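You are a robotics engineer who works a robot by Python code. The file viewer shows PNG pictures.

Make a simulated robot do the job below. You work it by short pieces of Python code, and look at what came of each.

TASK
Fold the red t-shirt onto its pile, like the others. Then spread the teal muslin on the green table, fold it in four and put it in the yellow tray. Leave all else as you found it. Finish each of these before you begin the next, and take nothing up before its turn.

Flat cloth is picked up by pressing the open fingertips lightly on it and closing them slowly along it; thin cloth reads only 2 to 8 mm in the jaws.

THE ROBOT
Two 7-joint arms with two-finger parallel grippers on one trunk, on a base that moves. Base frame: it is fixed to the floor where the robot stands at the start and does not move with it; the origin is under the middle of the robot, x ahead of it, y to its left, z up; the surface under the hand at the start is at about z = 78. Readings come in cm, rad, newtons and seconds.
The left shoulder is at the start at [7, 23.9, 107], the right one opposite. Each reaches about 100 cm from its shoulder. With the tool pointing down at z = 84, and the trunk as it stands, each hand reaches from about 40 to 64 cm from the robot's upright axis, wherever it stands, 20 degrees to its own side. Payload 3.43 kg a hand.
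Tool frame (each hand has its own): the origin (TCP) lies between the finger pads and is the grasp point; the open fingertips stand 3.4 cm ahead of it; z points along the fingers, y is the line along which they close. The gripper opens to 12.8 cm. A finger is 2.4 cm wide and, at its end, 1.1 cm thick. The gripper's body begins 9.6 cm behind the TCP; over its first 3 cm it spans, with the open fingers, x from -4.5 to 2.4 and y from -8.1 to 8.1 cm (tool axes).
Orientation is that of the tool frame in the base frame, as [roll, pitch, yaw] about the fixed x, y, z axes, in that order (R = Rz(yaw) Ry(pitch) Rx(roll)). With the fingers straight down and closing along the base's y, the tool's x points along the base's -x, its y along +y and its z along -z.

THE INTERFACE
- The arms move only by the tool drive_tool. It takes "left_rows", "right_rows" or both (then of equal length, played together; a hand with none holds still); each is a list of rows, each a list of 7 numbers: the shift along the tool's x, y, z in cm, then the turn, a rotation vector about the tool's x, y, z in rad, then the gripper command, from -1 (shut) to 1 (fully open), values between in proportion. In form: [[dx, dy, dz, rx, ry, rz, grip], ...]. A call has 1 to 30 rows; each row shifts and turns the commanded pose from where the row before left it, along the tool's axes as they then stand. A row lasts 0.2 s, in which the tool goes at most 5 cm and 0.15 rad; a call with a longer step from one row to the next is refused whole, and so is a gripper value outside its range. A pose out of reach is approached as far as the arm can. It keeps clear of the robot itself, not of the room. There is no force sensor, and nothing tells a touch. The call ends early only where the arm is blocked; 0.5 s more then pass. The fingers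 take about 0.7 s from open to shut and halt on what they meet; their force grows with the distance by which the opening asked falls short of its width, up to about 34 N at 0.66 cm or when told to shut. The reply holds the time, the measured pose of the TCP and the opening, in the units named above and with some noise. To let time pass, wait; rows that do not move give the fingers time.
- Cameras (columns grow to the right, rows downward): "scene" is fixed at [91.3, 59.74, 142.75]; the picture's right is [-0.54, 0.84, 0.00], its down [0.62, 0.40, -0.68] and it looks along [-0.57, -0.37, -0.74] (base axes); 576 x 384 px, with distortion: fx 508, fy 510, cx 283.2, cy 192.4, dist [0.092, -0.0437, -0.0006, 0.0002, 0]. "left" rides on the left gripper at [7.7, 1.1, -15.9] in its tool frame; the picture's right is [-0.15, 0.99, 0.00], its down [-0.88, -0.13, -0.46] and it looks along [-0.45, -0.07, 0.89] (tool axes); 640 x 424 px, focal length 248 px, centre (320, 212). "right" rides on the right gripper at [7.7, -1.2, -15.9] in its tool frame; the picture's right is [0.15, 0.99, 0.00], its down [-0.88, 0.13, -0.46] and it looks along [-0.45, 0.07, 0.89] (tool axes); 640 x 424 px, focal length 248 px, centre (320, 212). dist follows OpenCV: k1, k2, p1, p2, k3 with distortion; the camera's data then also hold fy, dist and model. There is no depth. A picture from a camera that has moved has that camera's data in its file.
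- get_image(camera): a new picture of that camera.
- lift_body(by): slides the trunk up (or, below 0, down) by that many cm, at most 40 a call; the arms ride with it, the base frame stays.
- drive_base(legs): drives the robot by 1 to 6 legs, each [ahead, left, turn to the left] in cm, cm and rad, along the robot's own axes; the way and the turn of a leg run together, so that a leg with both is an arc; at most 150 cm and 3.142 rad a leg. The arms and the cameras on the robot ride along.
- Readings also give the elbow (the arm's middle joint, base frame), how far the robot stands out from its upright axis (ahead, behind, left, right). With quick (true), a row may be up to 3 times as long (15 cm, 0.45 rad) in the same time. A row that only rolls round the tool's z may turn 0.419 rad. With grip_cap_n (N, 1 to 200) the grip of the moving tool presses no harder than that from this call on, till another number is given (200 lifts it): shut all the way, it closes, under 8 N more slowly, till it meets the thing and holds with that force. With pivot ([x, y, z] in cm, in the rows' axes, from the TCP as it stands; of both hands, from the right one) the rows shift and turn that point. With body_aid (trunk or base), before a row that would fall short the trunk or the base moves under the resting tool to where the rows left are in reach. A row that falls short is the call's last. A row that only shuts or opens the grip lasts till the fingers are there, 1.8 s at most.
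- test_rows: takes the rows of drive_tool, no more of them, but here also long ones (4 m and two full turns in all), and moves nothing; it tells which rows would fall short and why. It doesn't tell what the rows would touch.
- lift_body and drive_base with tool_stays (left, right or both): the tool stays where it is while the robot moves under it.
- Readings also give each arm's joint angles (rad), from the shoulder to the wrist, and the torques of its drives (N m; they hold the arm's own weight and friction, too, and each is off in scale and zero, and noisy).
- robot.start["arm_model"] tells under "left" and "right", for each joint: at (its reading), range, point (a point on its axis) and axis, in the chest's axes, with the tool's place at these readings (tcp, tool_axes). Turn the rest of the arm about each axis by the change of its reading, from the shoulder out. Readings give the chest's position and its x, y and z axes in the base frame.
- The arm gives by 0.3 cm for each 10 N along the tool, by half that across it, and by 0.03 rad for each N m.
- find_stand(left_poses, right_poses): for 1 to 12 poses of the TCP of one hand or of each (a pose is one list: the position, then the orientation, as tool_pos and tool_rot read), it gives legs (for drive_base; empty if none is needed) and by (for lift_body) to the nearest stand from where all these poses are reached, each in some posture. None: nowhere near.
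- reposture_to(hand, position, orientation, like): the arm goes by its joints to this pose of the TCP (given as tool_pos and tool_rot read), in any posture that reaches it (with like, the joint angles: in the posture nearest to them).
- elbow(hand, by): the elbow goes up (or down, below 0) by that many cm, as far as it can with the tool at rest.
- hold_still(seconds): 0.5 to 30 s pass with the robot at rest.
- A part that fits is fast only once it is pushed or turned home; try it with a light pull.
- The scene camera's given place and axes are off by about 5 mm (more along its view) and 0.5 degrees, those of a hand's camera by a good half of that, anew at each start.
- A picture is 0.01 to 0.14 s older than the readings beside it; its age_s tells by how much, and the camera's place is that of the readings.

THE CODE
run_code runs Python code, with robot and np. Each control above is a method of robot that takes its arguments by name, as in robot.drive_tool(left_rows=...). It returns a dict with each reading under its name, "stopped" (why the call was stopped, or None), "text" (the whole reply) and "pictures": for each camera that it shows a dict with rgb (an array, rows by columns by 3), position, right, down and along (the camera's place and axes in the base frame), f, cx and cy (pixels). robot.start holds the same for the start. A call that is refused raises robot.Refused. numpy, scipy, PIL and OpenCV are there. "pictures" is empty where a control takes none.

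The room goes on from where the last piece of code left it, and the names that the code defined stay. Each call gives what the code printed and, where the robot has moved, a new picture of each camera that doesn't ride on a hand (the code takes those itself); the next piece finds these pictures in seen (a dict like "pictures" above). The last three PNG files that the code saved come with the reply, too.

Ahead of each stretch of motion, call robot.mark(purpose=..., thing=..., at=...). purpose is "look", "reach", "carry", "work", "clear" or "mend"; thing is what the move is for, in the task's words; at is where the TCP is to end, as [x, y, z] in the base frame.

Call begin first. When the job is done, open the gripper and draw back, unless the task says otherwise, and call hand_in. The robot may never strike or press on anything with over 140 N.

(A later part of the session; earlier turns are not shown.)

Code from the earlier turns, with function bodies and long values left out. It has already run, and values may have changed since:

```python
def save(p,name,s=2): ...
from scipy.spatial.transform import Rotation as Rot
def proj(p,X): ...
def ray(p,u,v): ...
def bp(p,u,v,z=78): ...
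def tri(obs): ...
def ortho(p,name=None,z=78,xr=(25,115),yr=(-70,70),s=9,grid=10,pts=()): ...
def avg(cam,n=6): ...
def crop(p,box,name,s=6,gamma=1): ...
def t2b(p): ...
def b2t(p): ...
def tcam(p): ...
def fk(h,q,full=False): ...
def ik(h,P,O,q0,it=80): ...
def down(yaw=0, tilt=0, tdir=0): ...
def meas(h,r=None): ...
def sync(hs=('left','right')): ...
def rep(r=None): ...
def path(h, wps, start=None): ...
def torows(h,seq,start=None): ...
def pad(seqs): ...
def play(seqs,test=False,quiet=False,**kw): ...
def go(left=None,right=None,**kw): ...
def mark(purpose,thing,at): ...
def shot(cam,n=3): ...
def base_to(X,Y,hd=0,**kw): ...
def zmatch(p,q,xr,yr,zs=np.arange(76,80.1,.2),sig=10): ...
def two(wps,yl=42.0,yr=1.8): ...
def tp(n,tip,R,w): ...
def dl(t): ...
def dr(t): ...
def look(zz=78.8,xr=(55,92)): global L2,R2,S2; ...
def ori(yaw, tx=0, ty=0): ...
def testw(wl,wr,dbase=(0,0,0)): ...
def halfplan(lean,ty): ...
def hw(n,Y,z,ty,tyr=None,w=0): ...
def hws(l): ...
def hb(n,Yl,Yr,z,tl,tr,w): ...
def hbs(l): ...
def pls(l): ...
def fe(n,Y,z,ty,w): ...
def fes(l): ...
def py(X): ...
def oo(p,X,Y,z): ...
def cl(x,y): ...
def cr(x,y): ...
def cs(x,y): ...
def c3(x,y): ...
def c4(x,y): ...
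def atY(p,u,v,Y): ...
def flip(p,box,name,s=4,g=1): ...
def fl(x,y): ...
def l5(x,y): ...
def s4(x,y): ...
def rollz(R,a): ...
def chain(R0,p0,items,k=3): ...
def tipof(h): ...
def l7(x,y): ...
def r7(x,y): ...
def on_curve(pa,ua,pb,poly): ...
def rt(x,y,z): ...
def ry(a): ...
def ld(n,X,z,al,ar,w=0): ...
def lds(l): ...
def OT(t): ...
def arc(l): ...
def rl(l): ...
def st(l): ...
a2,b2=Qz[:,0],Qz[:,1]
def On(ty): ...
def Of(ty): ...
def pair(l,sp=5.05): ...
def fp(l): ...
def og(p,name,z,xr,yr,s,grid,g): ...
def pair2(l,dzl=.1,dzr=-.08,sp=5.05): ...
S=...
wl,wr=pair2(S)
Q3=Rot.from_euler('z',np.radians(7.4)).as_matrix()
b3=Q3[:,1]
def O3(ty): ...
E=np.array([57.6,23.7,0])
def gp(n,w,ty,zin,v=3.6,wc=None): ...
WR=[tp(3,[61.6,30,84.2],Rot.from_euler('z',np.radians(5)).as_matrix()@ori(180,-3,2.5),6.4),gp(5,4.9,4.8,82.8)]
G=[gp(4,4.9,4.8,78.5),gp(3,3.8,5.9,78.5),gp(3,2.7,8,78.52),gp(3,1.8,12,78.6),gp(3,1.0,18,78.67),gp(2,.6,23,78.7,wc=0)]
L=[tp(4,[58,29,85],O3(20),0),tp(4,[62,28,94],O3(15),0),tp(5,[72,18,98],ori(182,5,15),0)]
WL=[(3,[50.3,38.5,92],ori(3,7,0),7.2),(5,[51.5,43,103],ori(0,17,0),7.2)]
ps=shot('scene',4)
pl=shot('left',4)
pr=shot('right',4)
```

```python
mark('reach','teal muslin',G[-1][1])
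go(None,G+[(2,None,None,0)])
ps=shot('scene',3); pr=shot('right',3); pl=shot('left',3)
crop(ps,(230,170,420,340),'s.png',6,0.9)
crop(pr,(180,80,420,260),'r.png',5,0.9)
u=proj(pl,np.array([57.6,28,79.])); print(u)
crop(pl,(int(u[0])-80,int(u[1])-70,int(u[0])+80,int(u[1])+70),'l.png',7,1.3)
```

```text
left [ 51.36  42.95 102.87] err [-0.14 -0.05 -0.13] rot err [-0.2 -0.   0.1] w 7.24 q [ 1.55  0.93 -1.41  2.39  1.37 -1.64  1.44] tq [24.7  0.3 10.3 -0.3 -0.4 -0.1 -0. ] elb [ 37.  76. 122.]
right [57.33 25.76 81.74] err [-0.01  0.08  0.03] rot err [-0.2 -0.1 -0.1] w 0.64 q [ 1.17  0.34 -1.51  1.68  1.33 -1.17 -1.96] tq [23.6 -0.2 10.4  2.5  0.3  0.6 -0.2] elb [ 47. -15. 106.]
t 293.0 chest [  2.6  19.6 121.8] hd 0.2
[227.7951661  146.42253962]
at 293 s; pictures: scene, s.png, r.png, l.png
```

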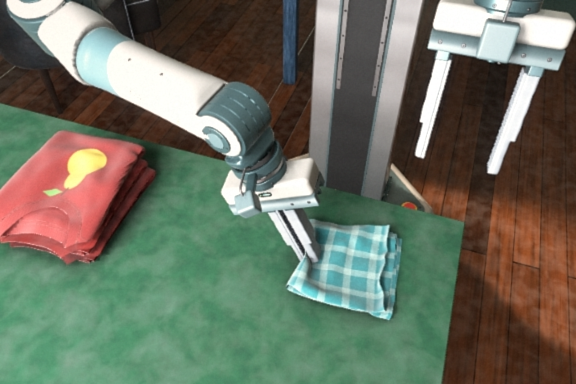

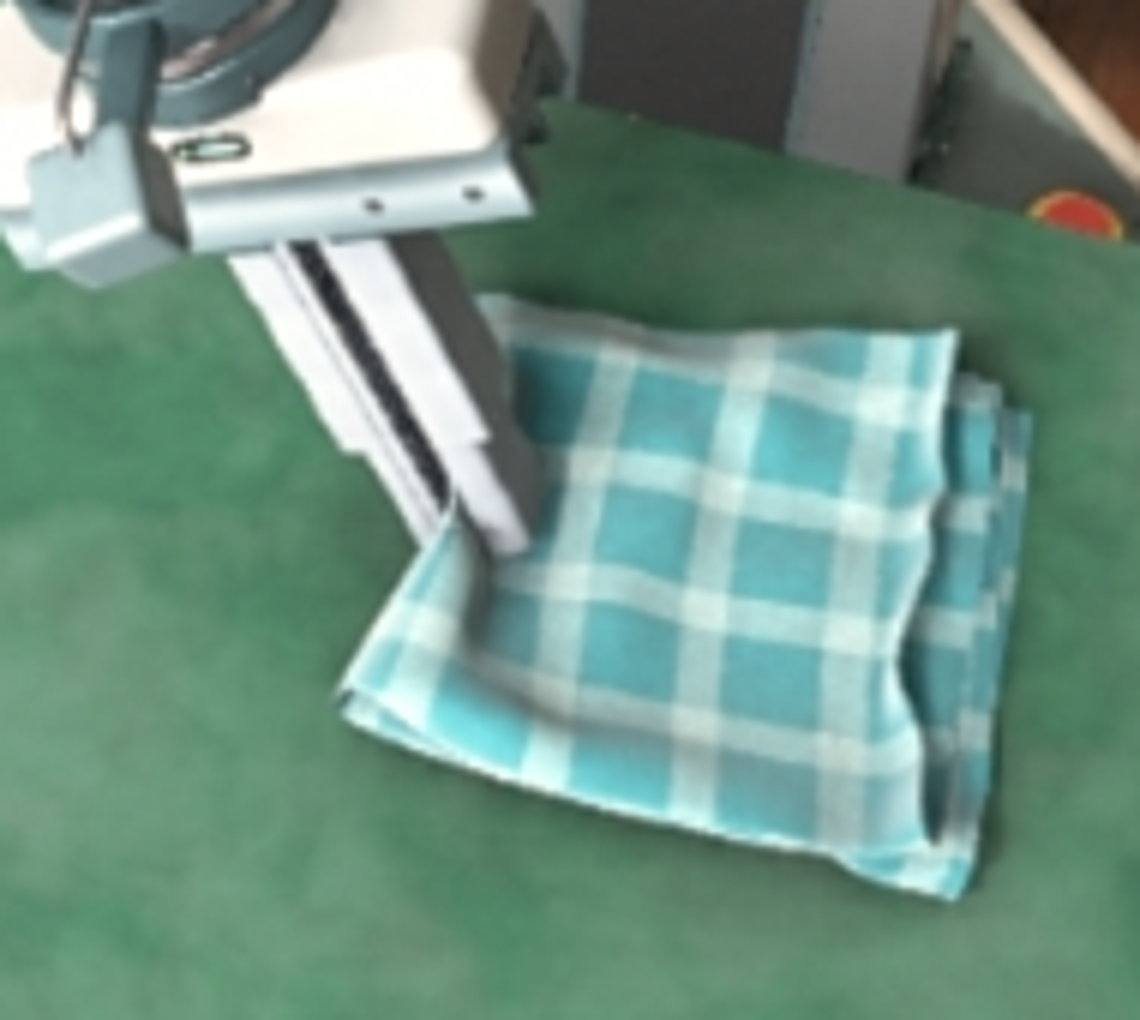

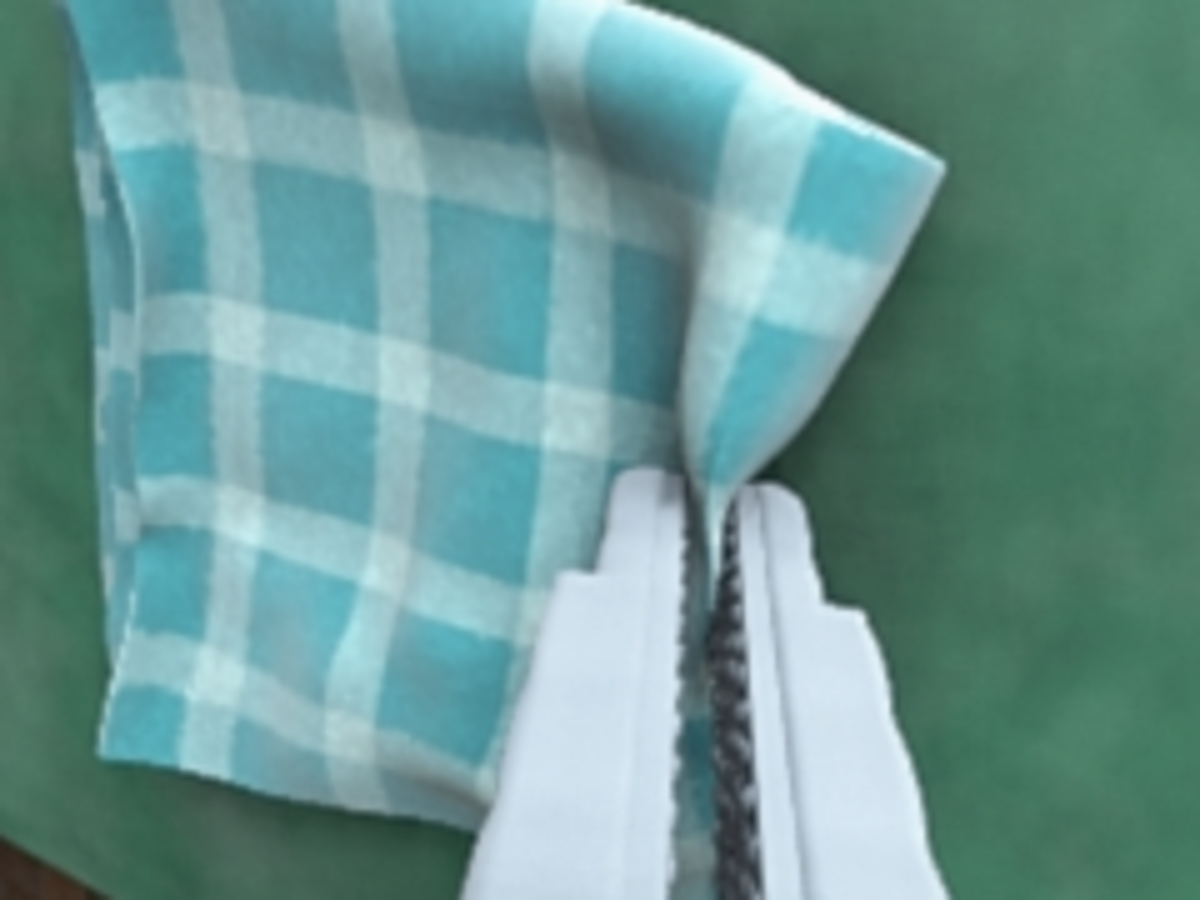

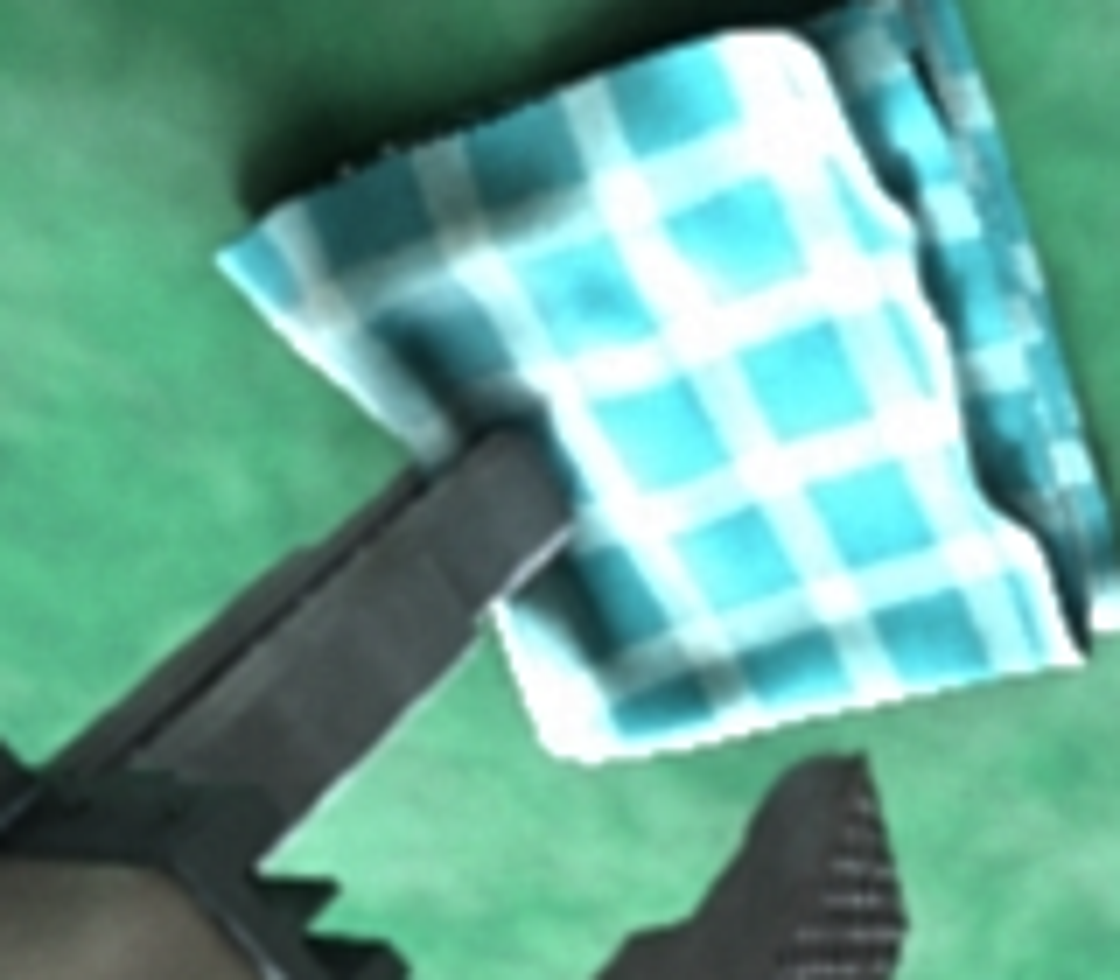

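```python
ortho(ps,'s.png',79,(46,68),(22,44),44,2)
og(pl,'l.png',79,(46,68),(22,44),44,2,1.2)
og(pr,'r.png',79,(46,68),(22,44),44,2,1.0)
```

```text
at 293 s; pictures: s.png, l.png, r.png
```

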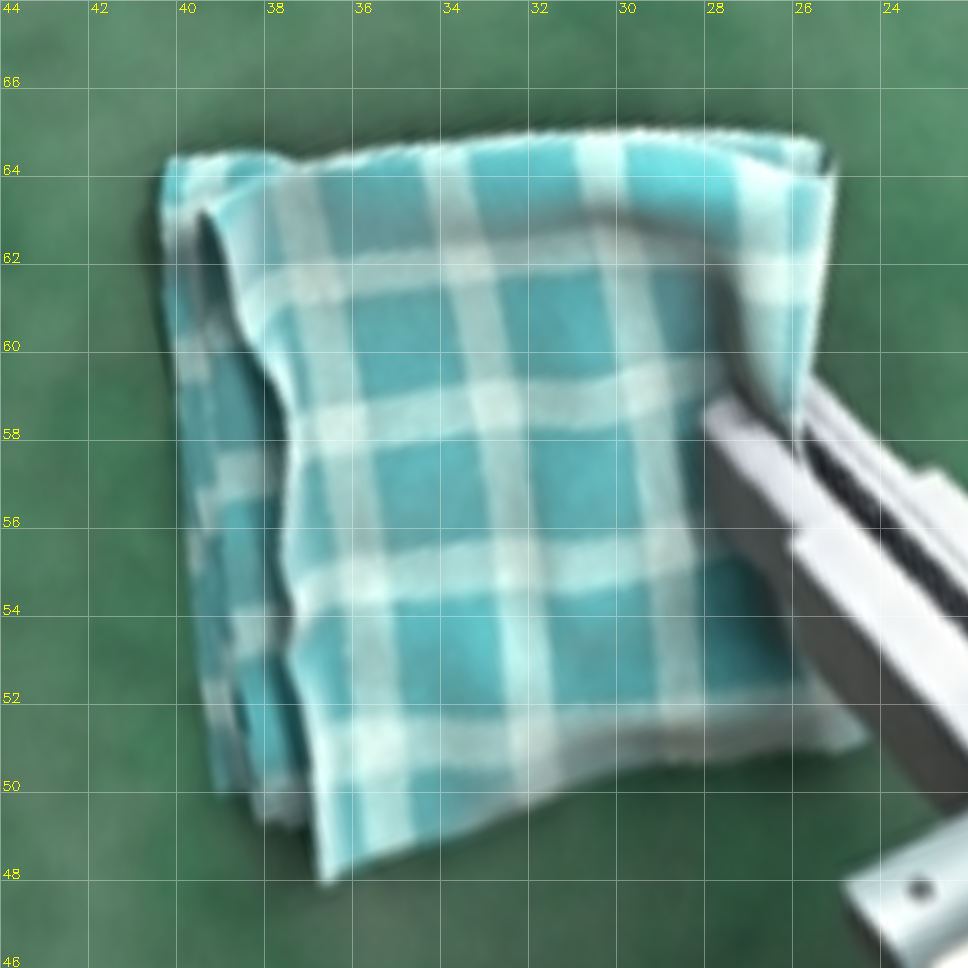

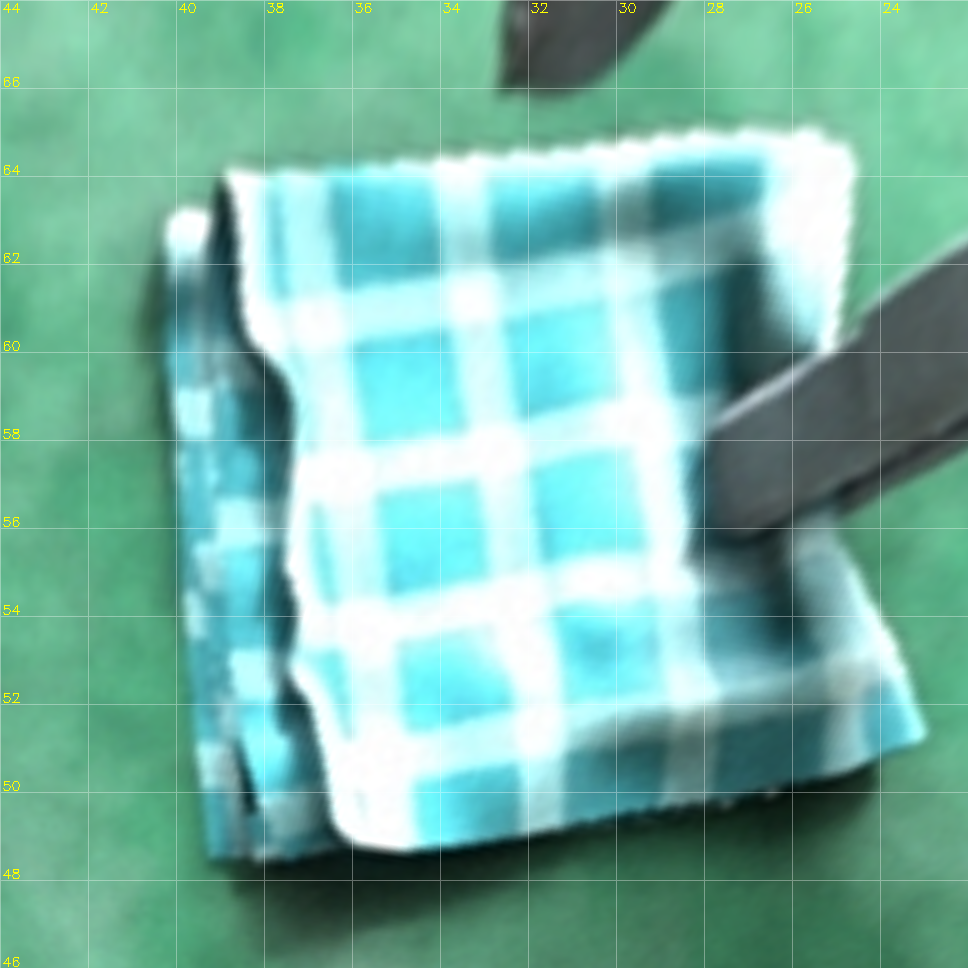

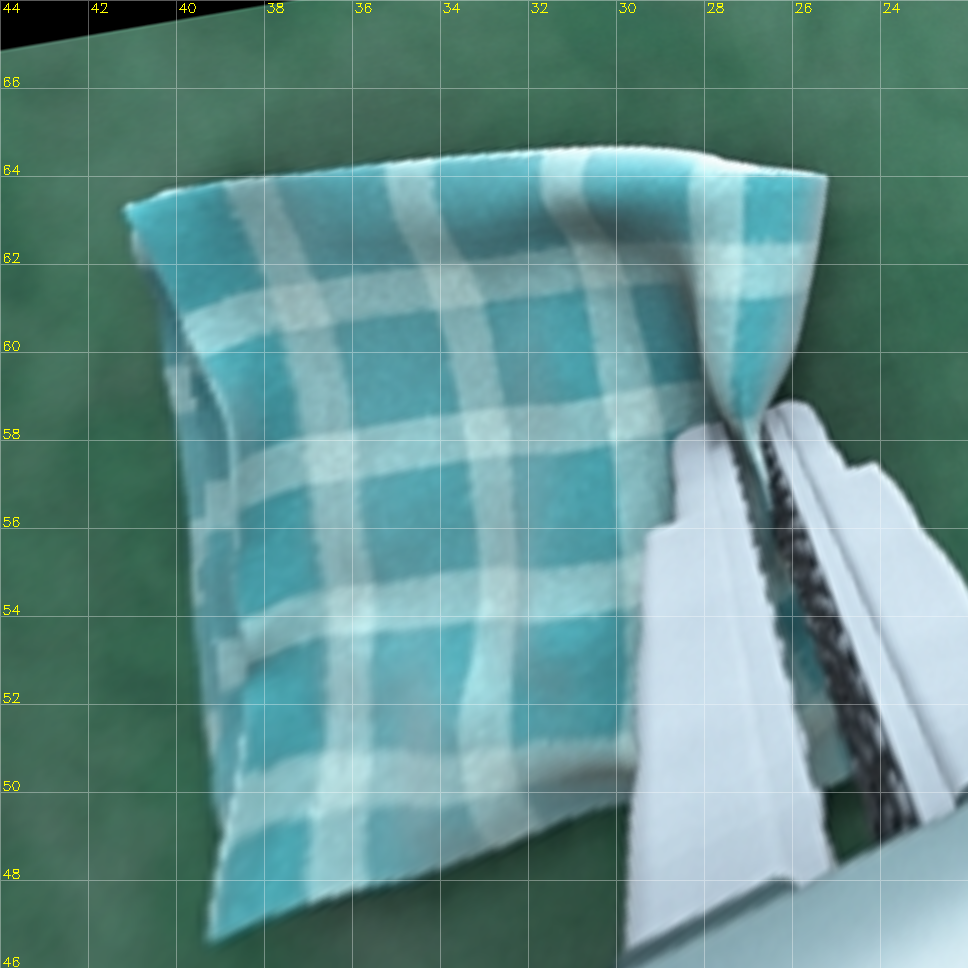

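```python
L=[tp(4,[57.2,28,84],O3(23),0),tp(5,[58,29,93],O3(20),0),tp(7,[73,19,100],ori(181,3,15),0)]
go(None,L,test=True)
mark('carry','teal muslin',L[-1][1])
go(None,L)
ps=shot('scene',3); pr=shot('right',3); pl=shot('left',3)
save(ps,'s.png'); save(pr,'r.png'); save(pl,'l.png')
```

```text
right rows 16 max step 3.93 0.024
every row is in reach
left [ 51.37  42.93 102.87] err [-0.13 -0.07 -0.13] rot err [-0.2 -0.   0.1] w 7.24 q [ 1.55  0.93 -1.41  2.4   1.37 -1.64  1.45] tq [25.4  0.2 10.4  0.5 -0.4 -0.1  0. ] elb [ 37.  76. 122.]
right [ 72.77  18.13 103.36] err [-0.05  0.01  0.08] rot err [-0.1  0.2  0.1] w 0.64 q [ 1.52  0.31 -1.35  1.34  1.57 -1.51 -2.13] tq [28.5  0.4 10.1  0.7  0.1  0.4 -0.2] elb [ 51. -15. 120.]
t 296.7 chest [  2.6  19.6 121.8] hd 0.2
at 299 s; pictures: scene, s.png, r.png, l.png
```

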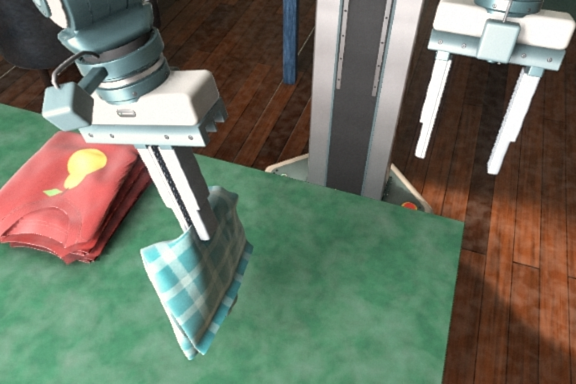

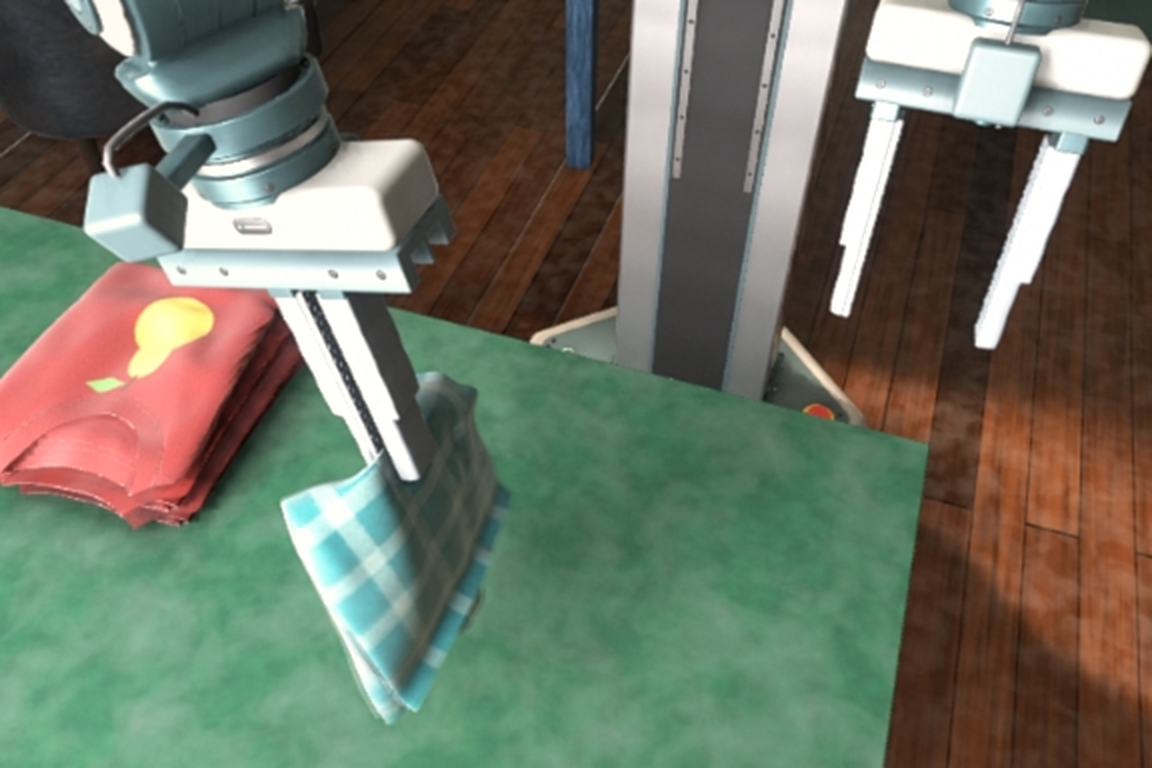

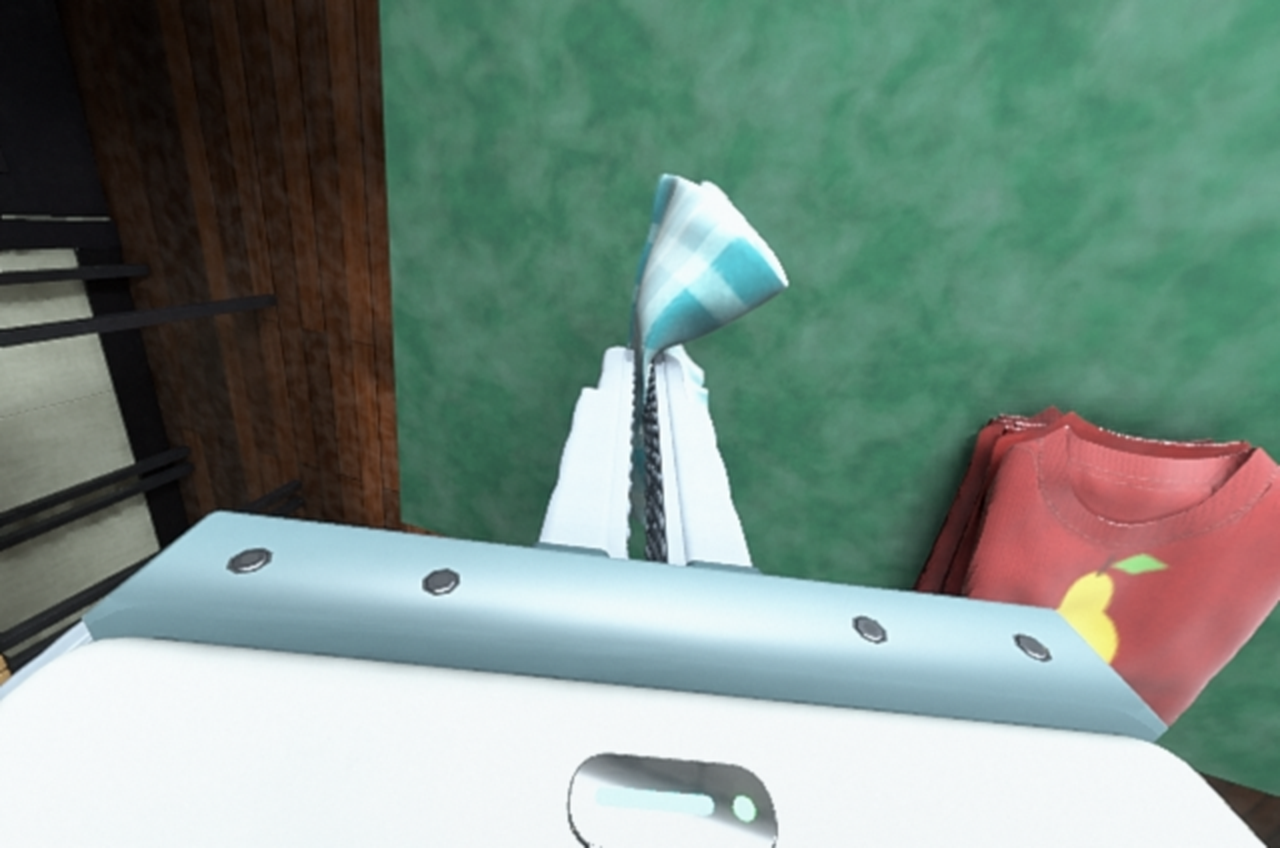

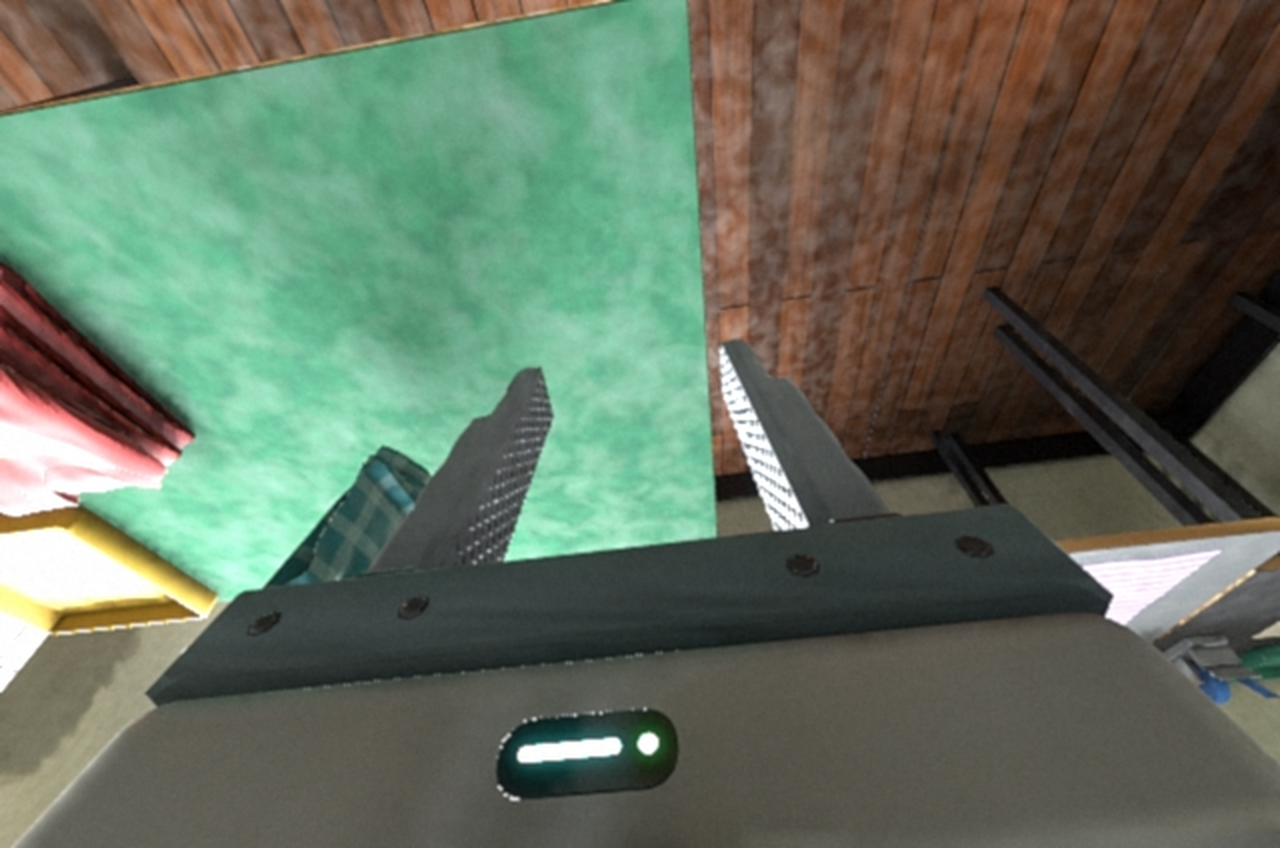

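```python
def T2(*a):
    return tri(*a)
try:
    print('far top',tri([(ps,(281/2,499/2)),(pr,(788/2,284/2))]))
    print('far low top layer',tri([(ps,(412/2,711/2)),(pr,(664/2,174/2))]))
    print('far low bottom layer',tri([(ps,(388/2,723/2)),(pr,(706/2,181/2))]))
    print('near low',tri([(ps,(509/2,492/2)),(pl,(385/2,447/2))]))
except Exception as e: print(e)
print(tipof('right'))
```

```text
not enough values to unpack (expected 3, got 2)
[ 73.  19. 100.]
at 299 s; pictures: none, as the robot has not moved
```

```python
for nm,o in (('far top',[(ps,281/2,499/2),(pr,788/2,284/2)]),('far low top layer',[(ps,412/2,711/2),(pr,664/2,174/2)]),('far low bottom',[(ps,388/2,723/2),(pr,706/2,181/2)]),('near low',[(ps,509/2,492/2),(pl,385/2,447/2)])):
    X,e=tri(o); print(nm,np.round(X,1),np.round(X-tipof('right'),1),e)
crop(ps,(120,170,280,375),'s.png',5,0.7)
crop(pl,(120,200,240,300),'l.png',8,0.6)
```

```text
far top [ 77.9  14.2 100.3] [ 4.9 -4.8  0.3] [array([ 0.8, -0.3]), array([ 1. , -0.7])]
far low top layer [81.4 21.9 88.7] [  8.4   2.9 -11.3] [array([ 0.7, -0.4]), array([ 0.6, -0.5])]
far low bottom [81.4 19.9 85.8] [  8.4   0.9 -14.2] [array([-0.2,  0.1]), array([-0.2,  0.2])]
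near low [65.3 21.  87.9] [ -7.7   2.  -12.1] [array([0.5, 0.4]), array([-0.6,  0.2])]
at 299 s; pictures: s.png, l.png
```

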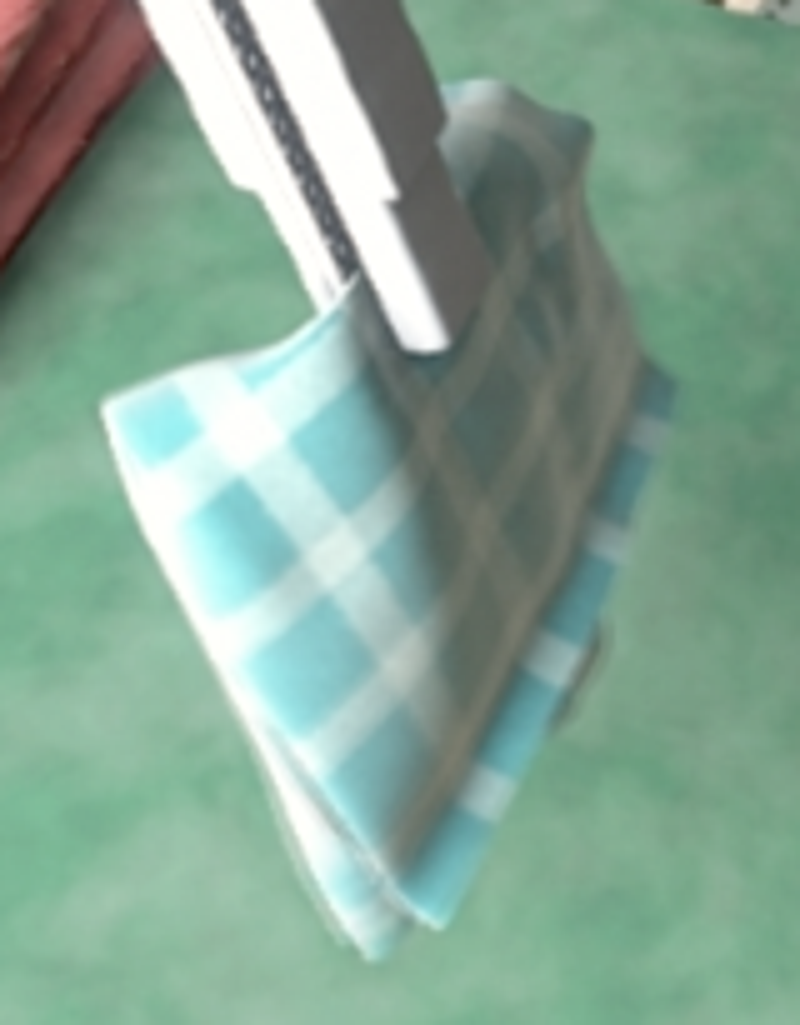

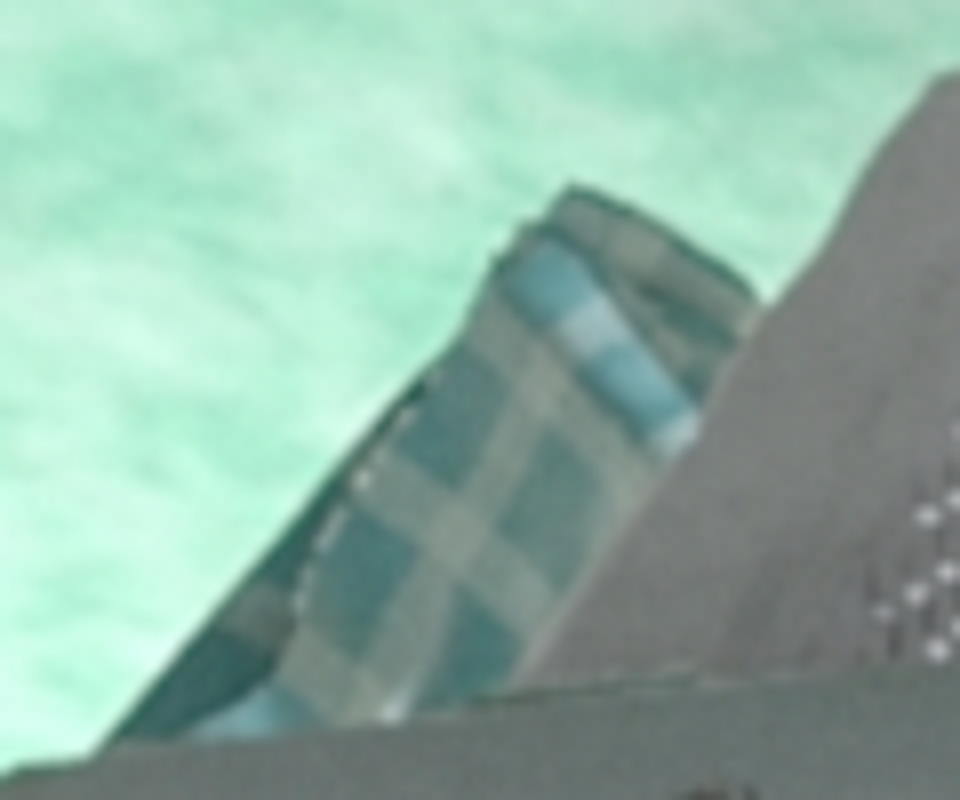

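```python
mark('carry','teal muslin',[88,-23.5,103.3])
r=base_to(17.8,-22,0)
print(r['stopped'],tipof('right'),tipof('left'))
ps=shot('scene',3); pr=shot('right',3); pl=shot('left',3)
save(pr,'r.png'); save(pl,'l.png')
```

```text
left [ 66.69   2.56 102.88] err [0. 0. 0.] rot err [0. 0. 0.] w 7.24 q [ 1.55  0.93 -1.41  2.4   1.37 -1.64  1.45] tq [24.6 -0.2 10.3 -0.6 -0.5  0.   0. ] elb [ 53.  35. 122.]
right [ 88.12 -22.16 103.38] err [0. 0. 0.] rot err [0. 0. 0.] w 0.64 q [ 1.52  0.31 -1.35  1.34  1.57 -1.5  -2.13] tq [28.8 -0.4 10.6  0.4  0.1  0.2 -0.3] elb [ 66. -55. 120.]
t 301.7 chest [ 18.  -20.8 121.8] hd 0.2
None [ 88.30264917 -21.28819992 100.0981998 ] [67.68905786  2.54853452 99.62887723]
at 305 s; pictures: scene, r.png, l.png
```

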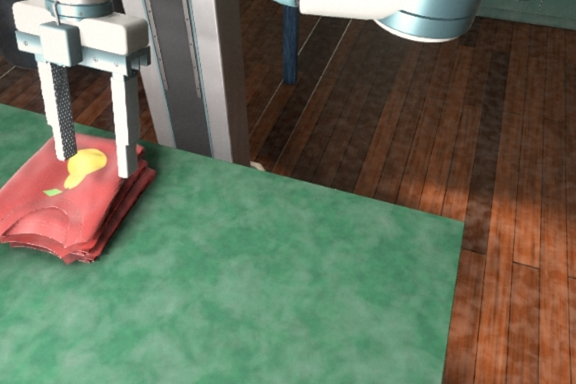

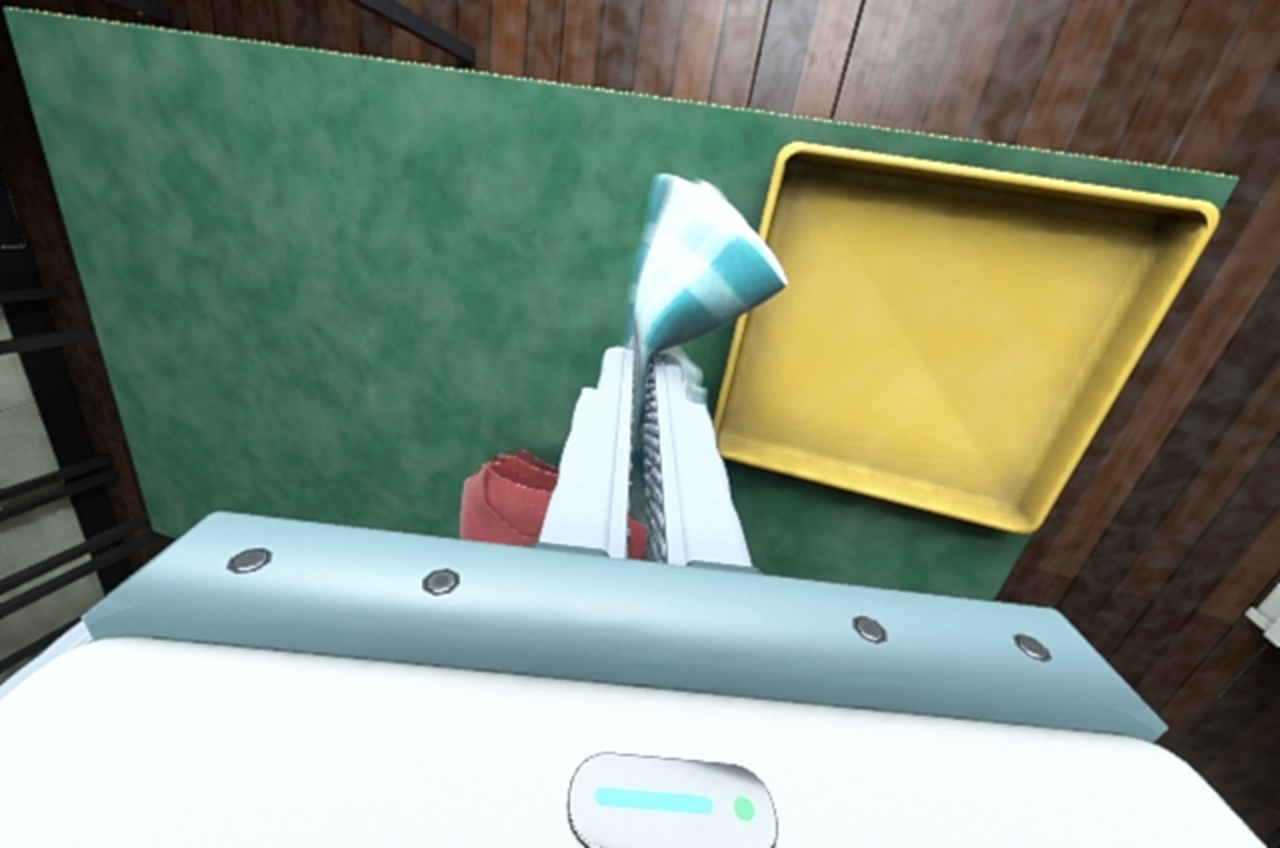

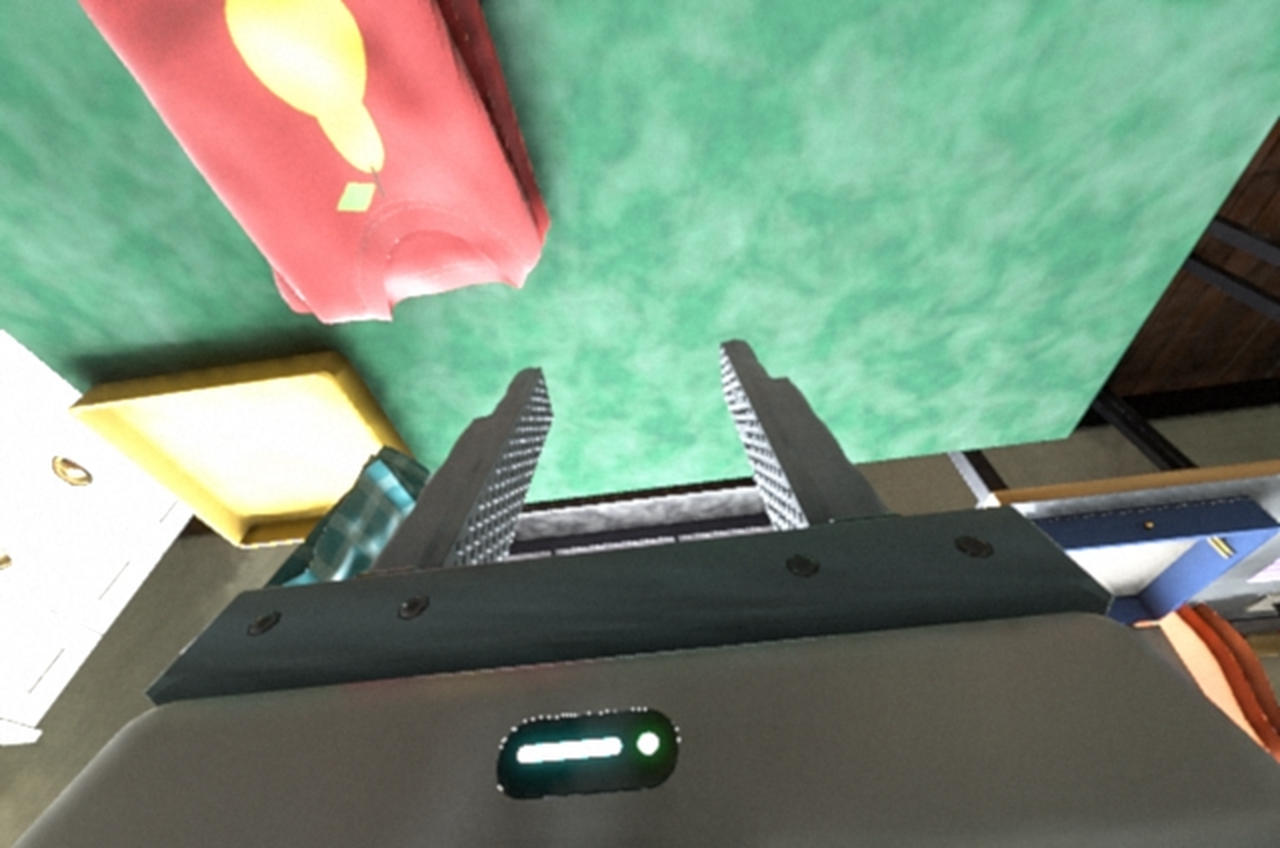

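```python
for nm,o in (('near right',[(pr,1032/2,534/2),(pl,68/2,408/2)]),('far right',[(pr,1221/2,208/2),(pl,240/2,548/2)])):
    X,e=tri(o); print(nm,np.round(X,1),e)
og(pr,'r.png',82,(72,104),(-54,-18),27,2,1.0)
og(pl,'l.png',82,(72,104),(-54,-18),27,2,2.0)
og(pr,'r2.png',78.3,(72,104),(-54,-18),27,2,1.0)
```

```text
near right [ 77.3 -49.6  81.1] [array([-0.5, -0.6]), array([-0.9,  0.1])]
far right [100.1 -49.6  81.3] [array([1.6, 1.5]), array([ 1.2, -0.1])]
at 305 s; pictures: r.png, l.png, r2.png
```

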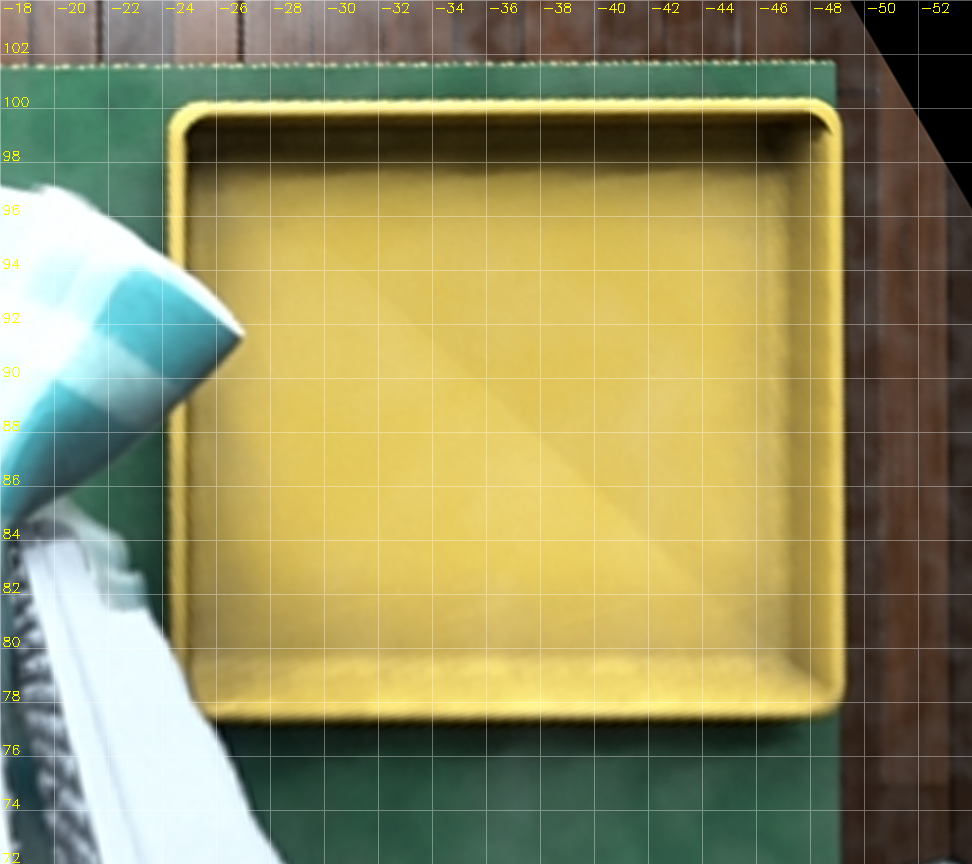

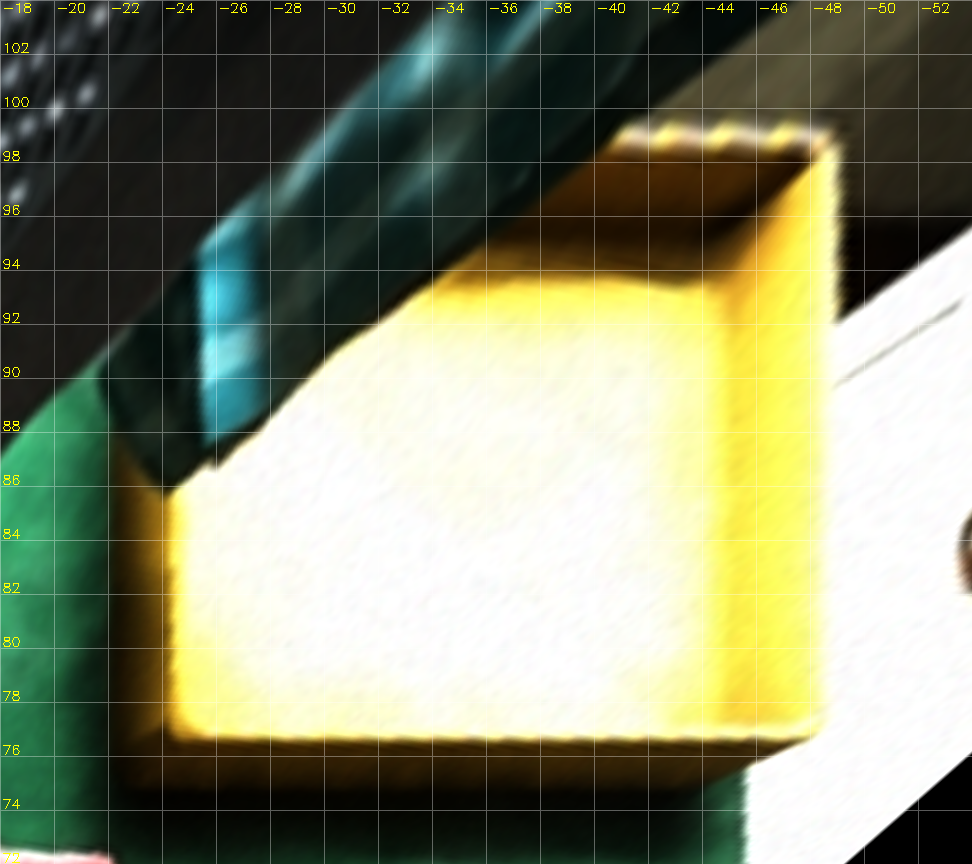

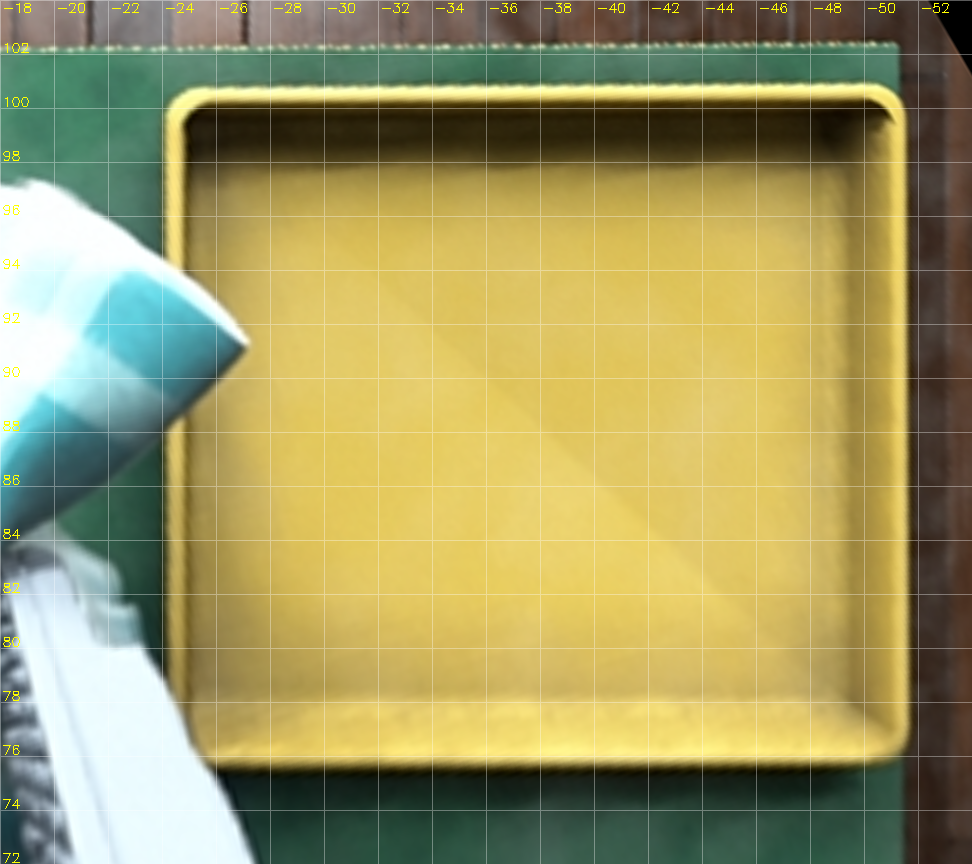

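```python
def O4(ty,tx=0): return ori(180.5,tx,ty)
T=[tp(3,[88.35,-25.6,95.2],O4(17,2),0),tp(2,[88.4,-28.6,92.6],O4(20,1),0),tp(3,[88.4,-33.2,89.9],O4(24),0),tp(3,[88.4,-38,85.8],O4(28),0),tp(3,[88.4,-41.2,81.9],O4(32),0),tp(3,[88.4,-42.2,79.8],O4(33),0)]
go(None,T,test=True)
mark('carry','teal muslin',T[-1][1])
go(None,T)
pr=shot('right',3); pl=shot('left',3)
save(pr,'r.png'); og(pl,'l.png',79,(72,104),(-54,-18),27,2,1.5); og(pr,'r2.png',79,(72,104),(-54,-18),27,2,1.0)
```

```text
right rows 17 max step 2.29 0.028
every row is in reach
left [ 66.74   2.32 102.9 ] err [ 0.05 -0.24  0.02] rot err [0.1 0.  0. ] w 7.24 q [ 1.55  0.93 -1.41  2.39  1.37 -1.64  1.44] tq [25.7 -0.5 10.5 -0.2 -0.4 -0.   0. ] elb [ 53.  35. 122.]
right [ 88.4  -44.22  82.64] err [ 0.   -0.17 -0.01] rot err [-0.2  0.  -0. ] w 0.64 q [ 1.11  0.67 -1.22  1.18  1.76 -1.24 -2.8 ] tq [25.1  5.1  9.6  1.9  0.6  0.3 -0.2] elb [ 57. -69. 107.]
t 308.5 chest [ 18.  -21.1 121.8] hd 0.2
at 308 s; pictures: scene, r.png, l.png, r2.png
```

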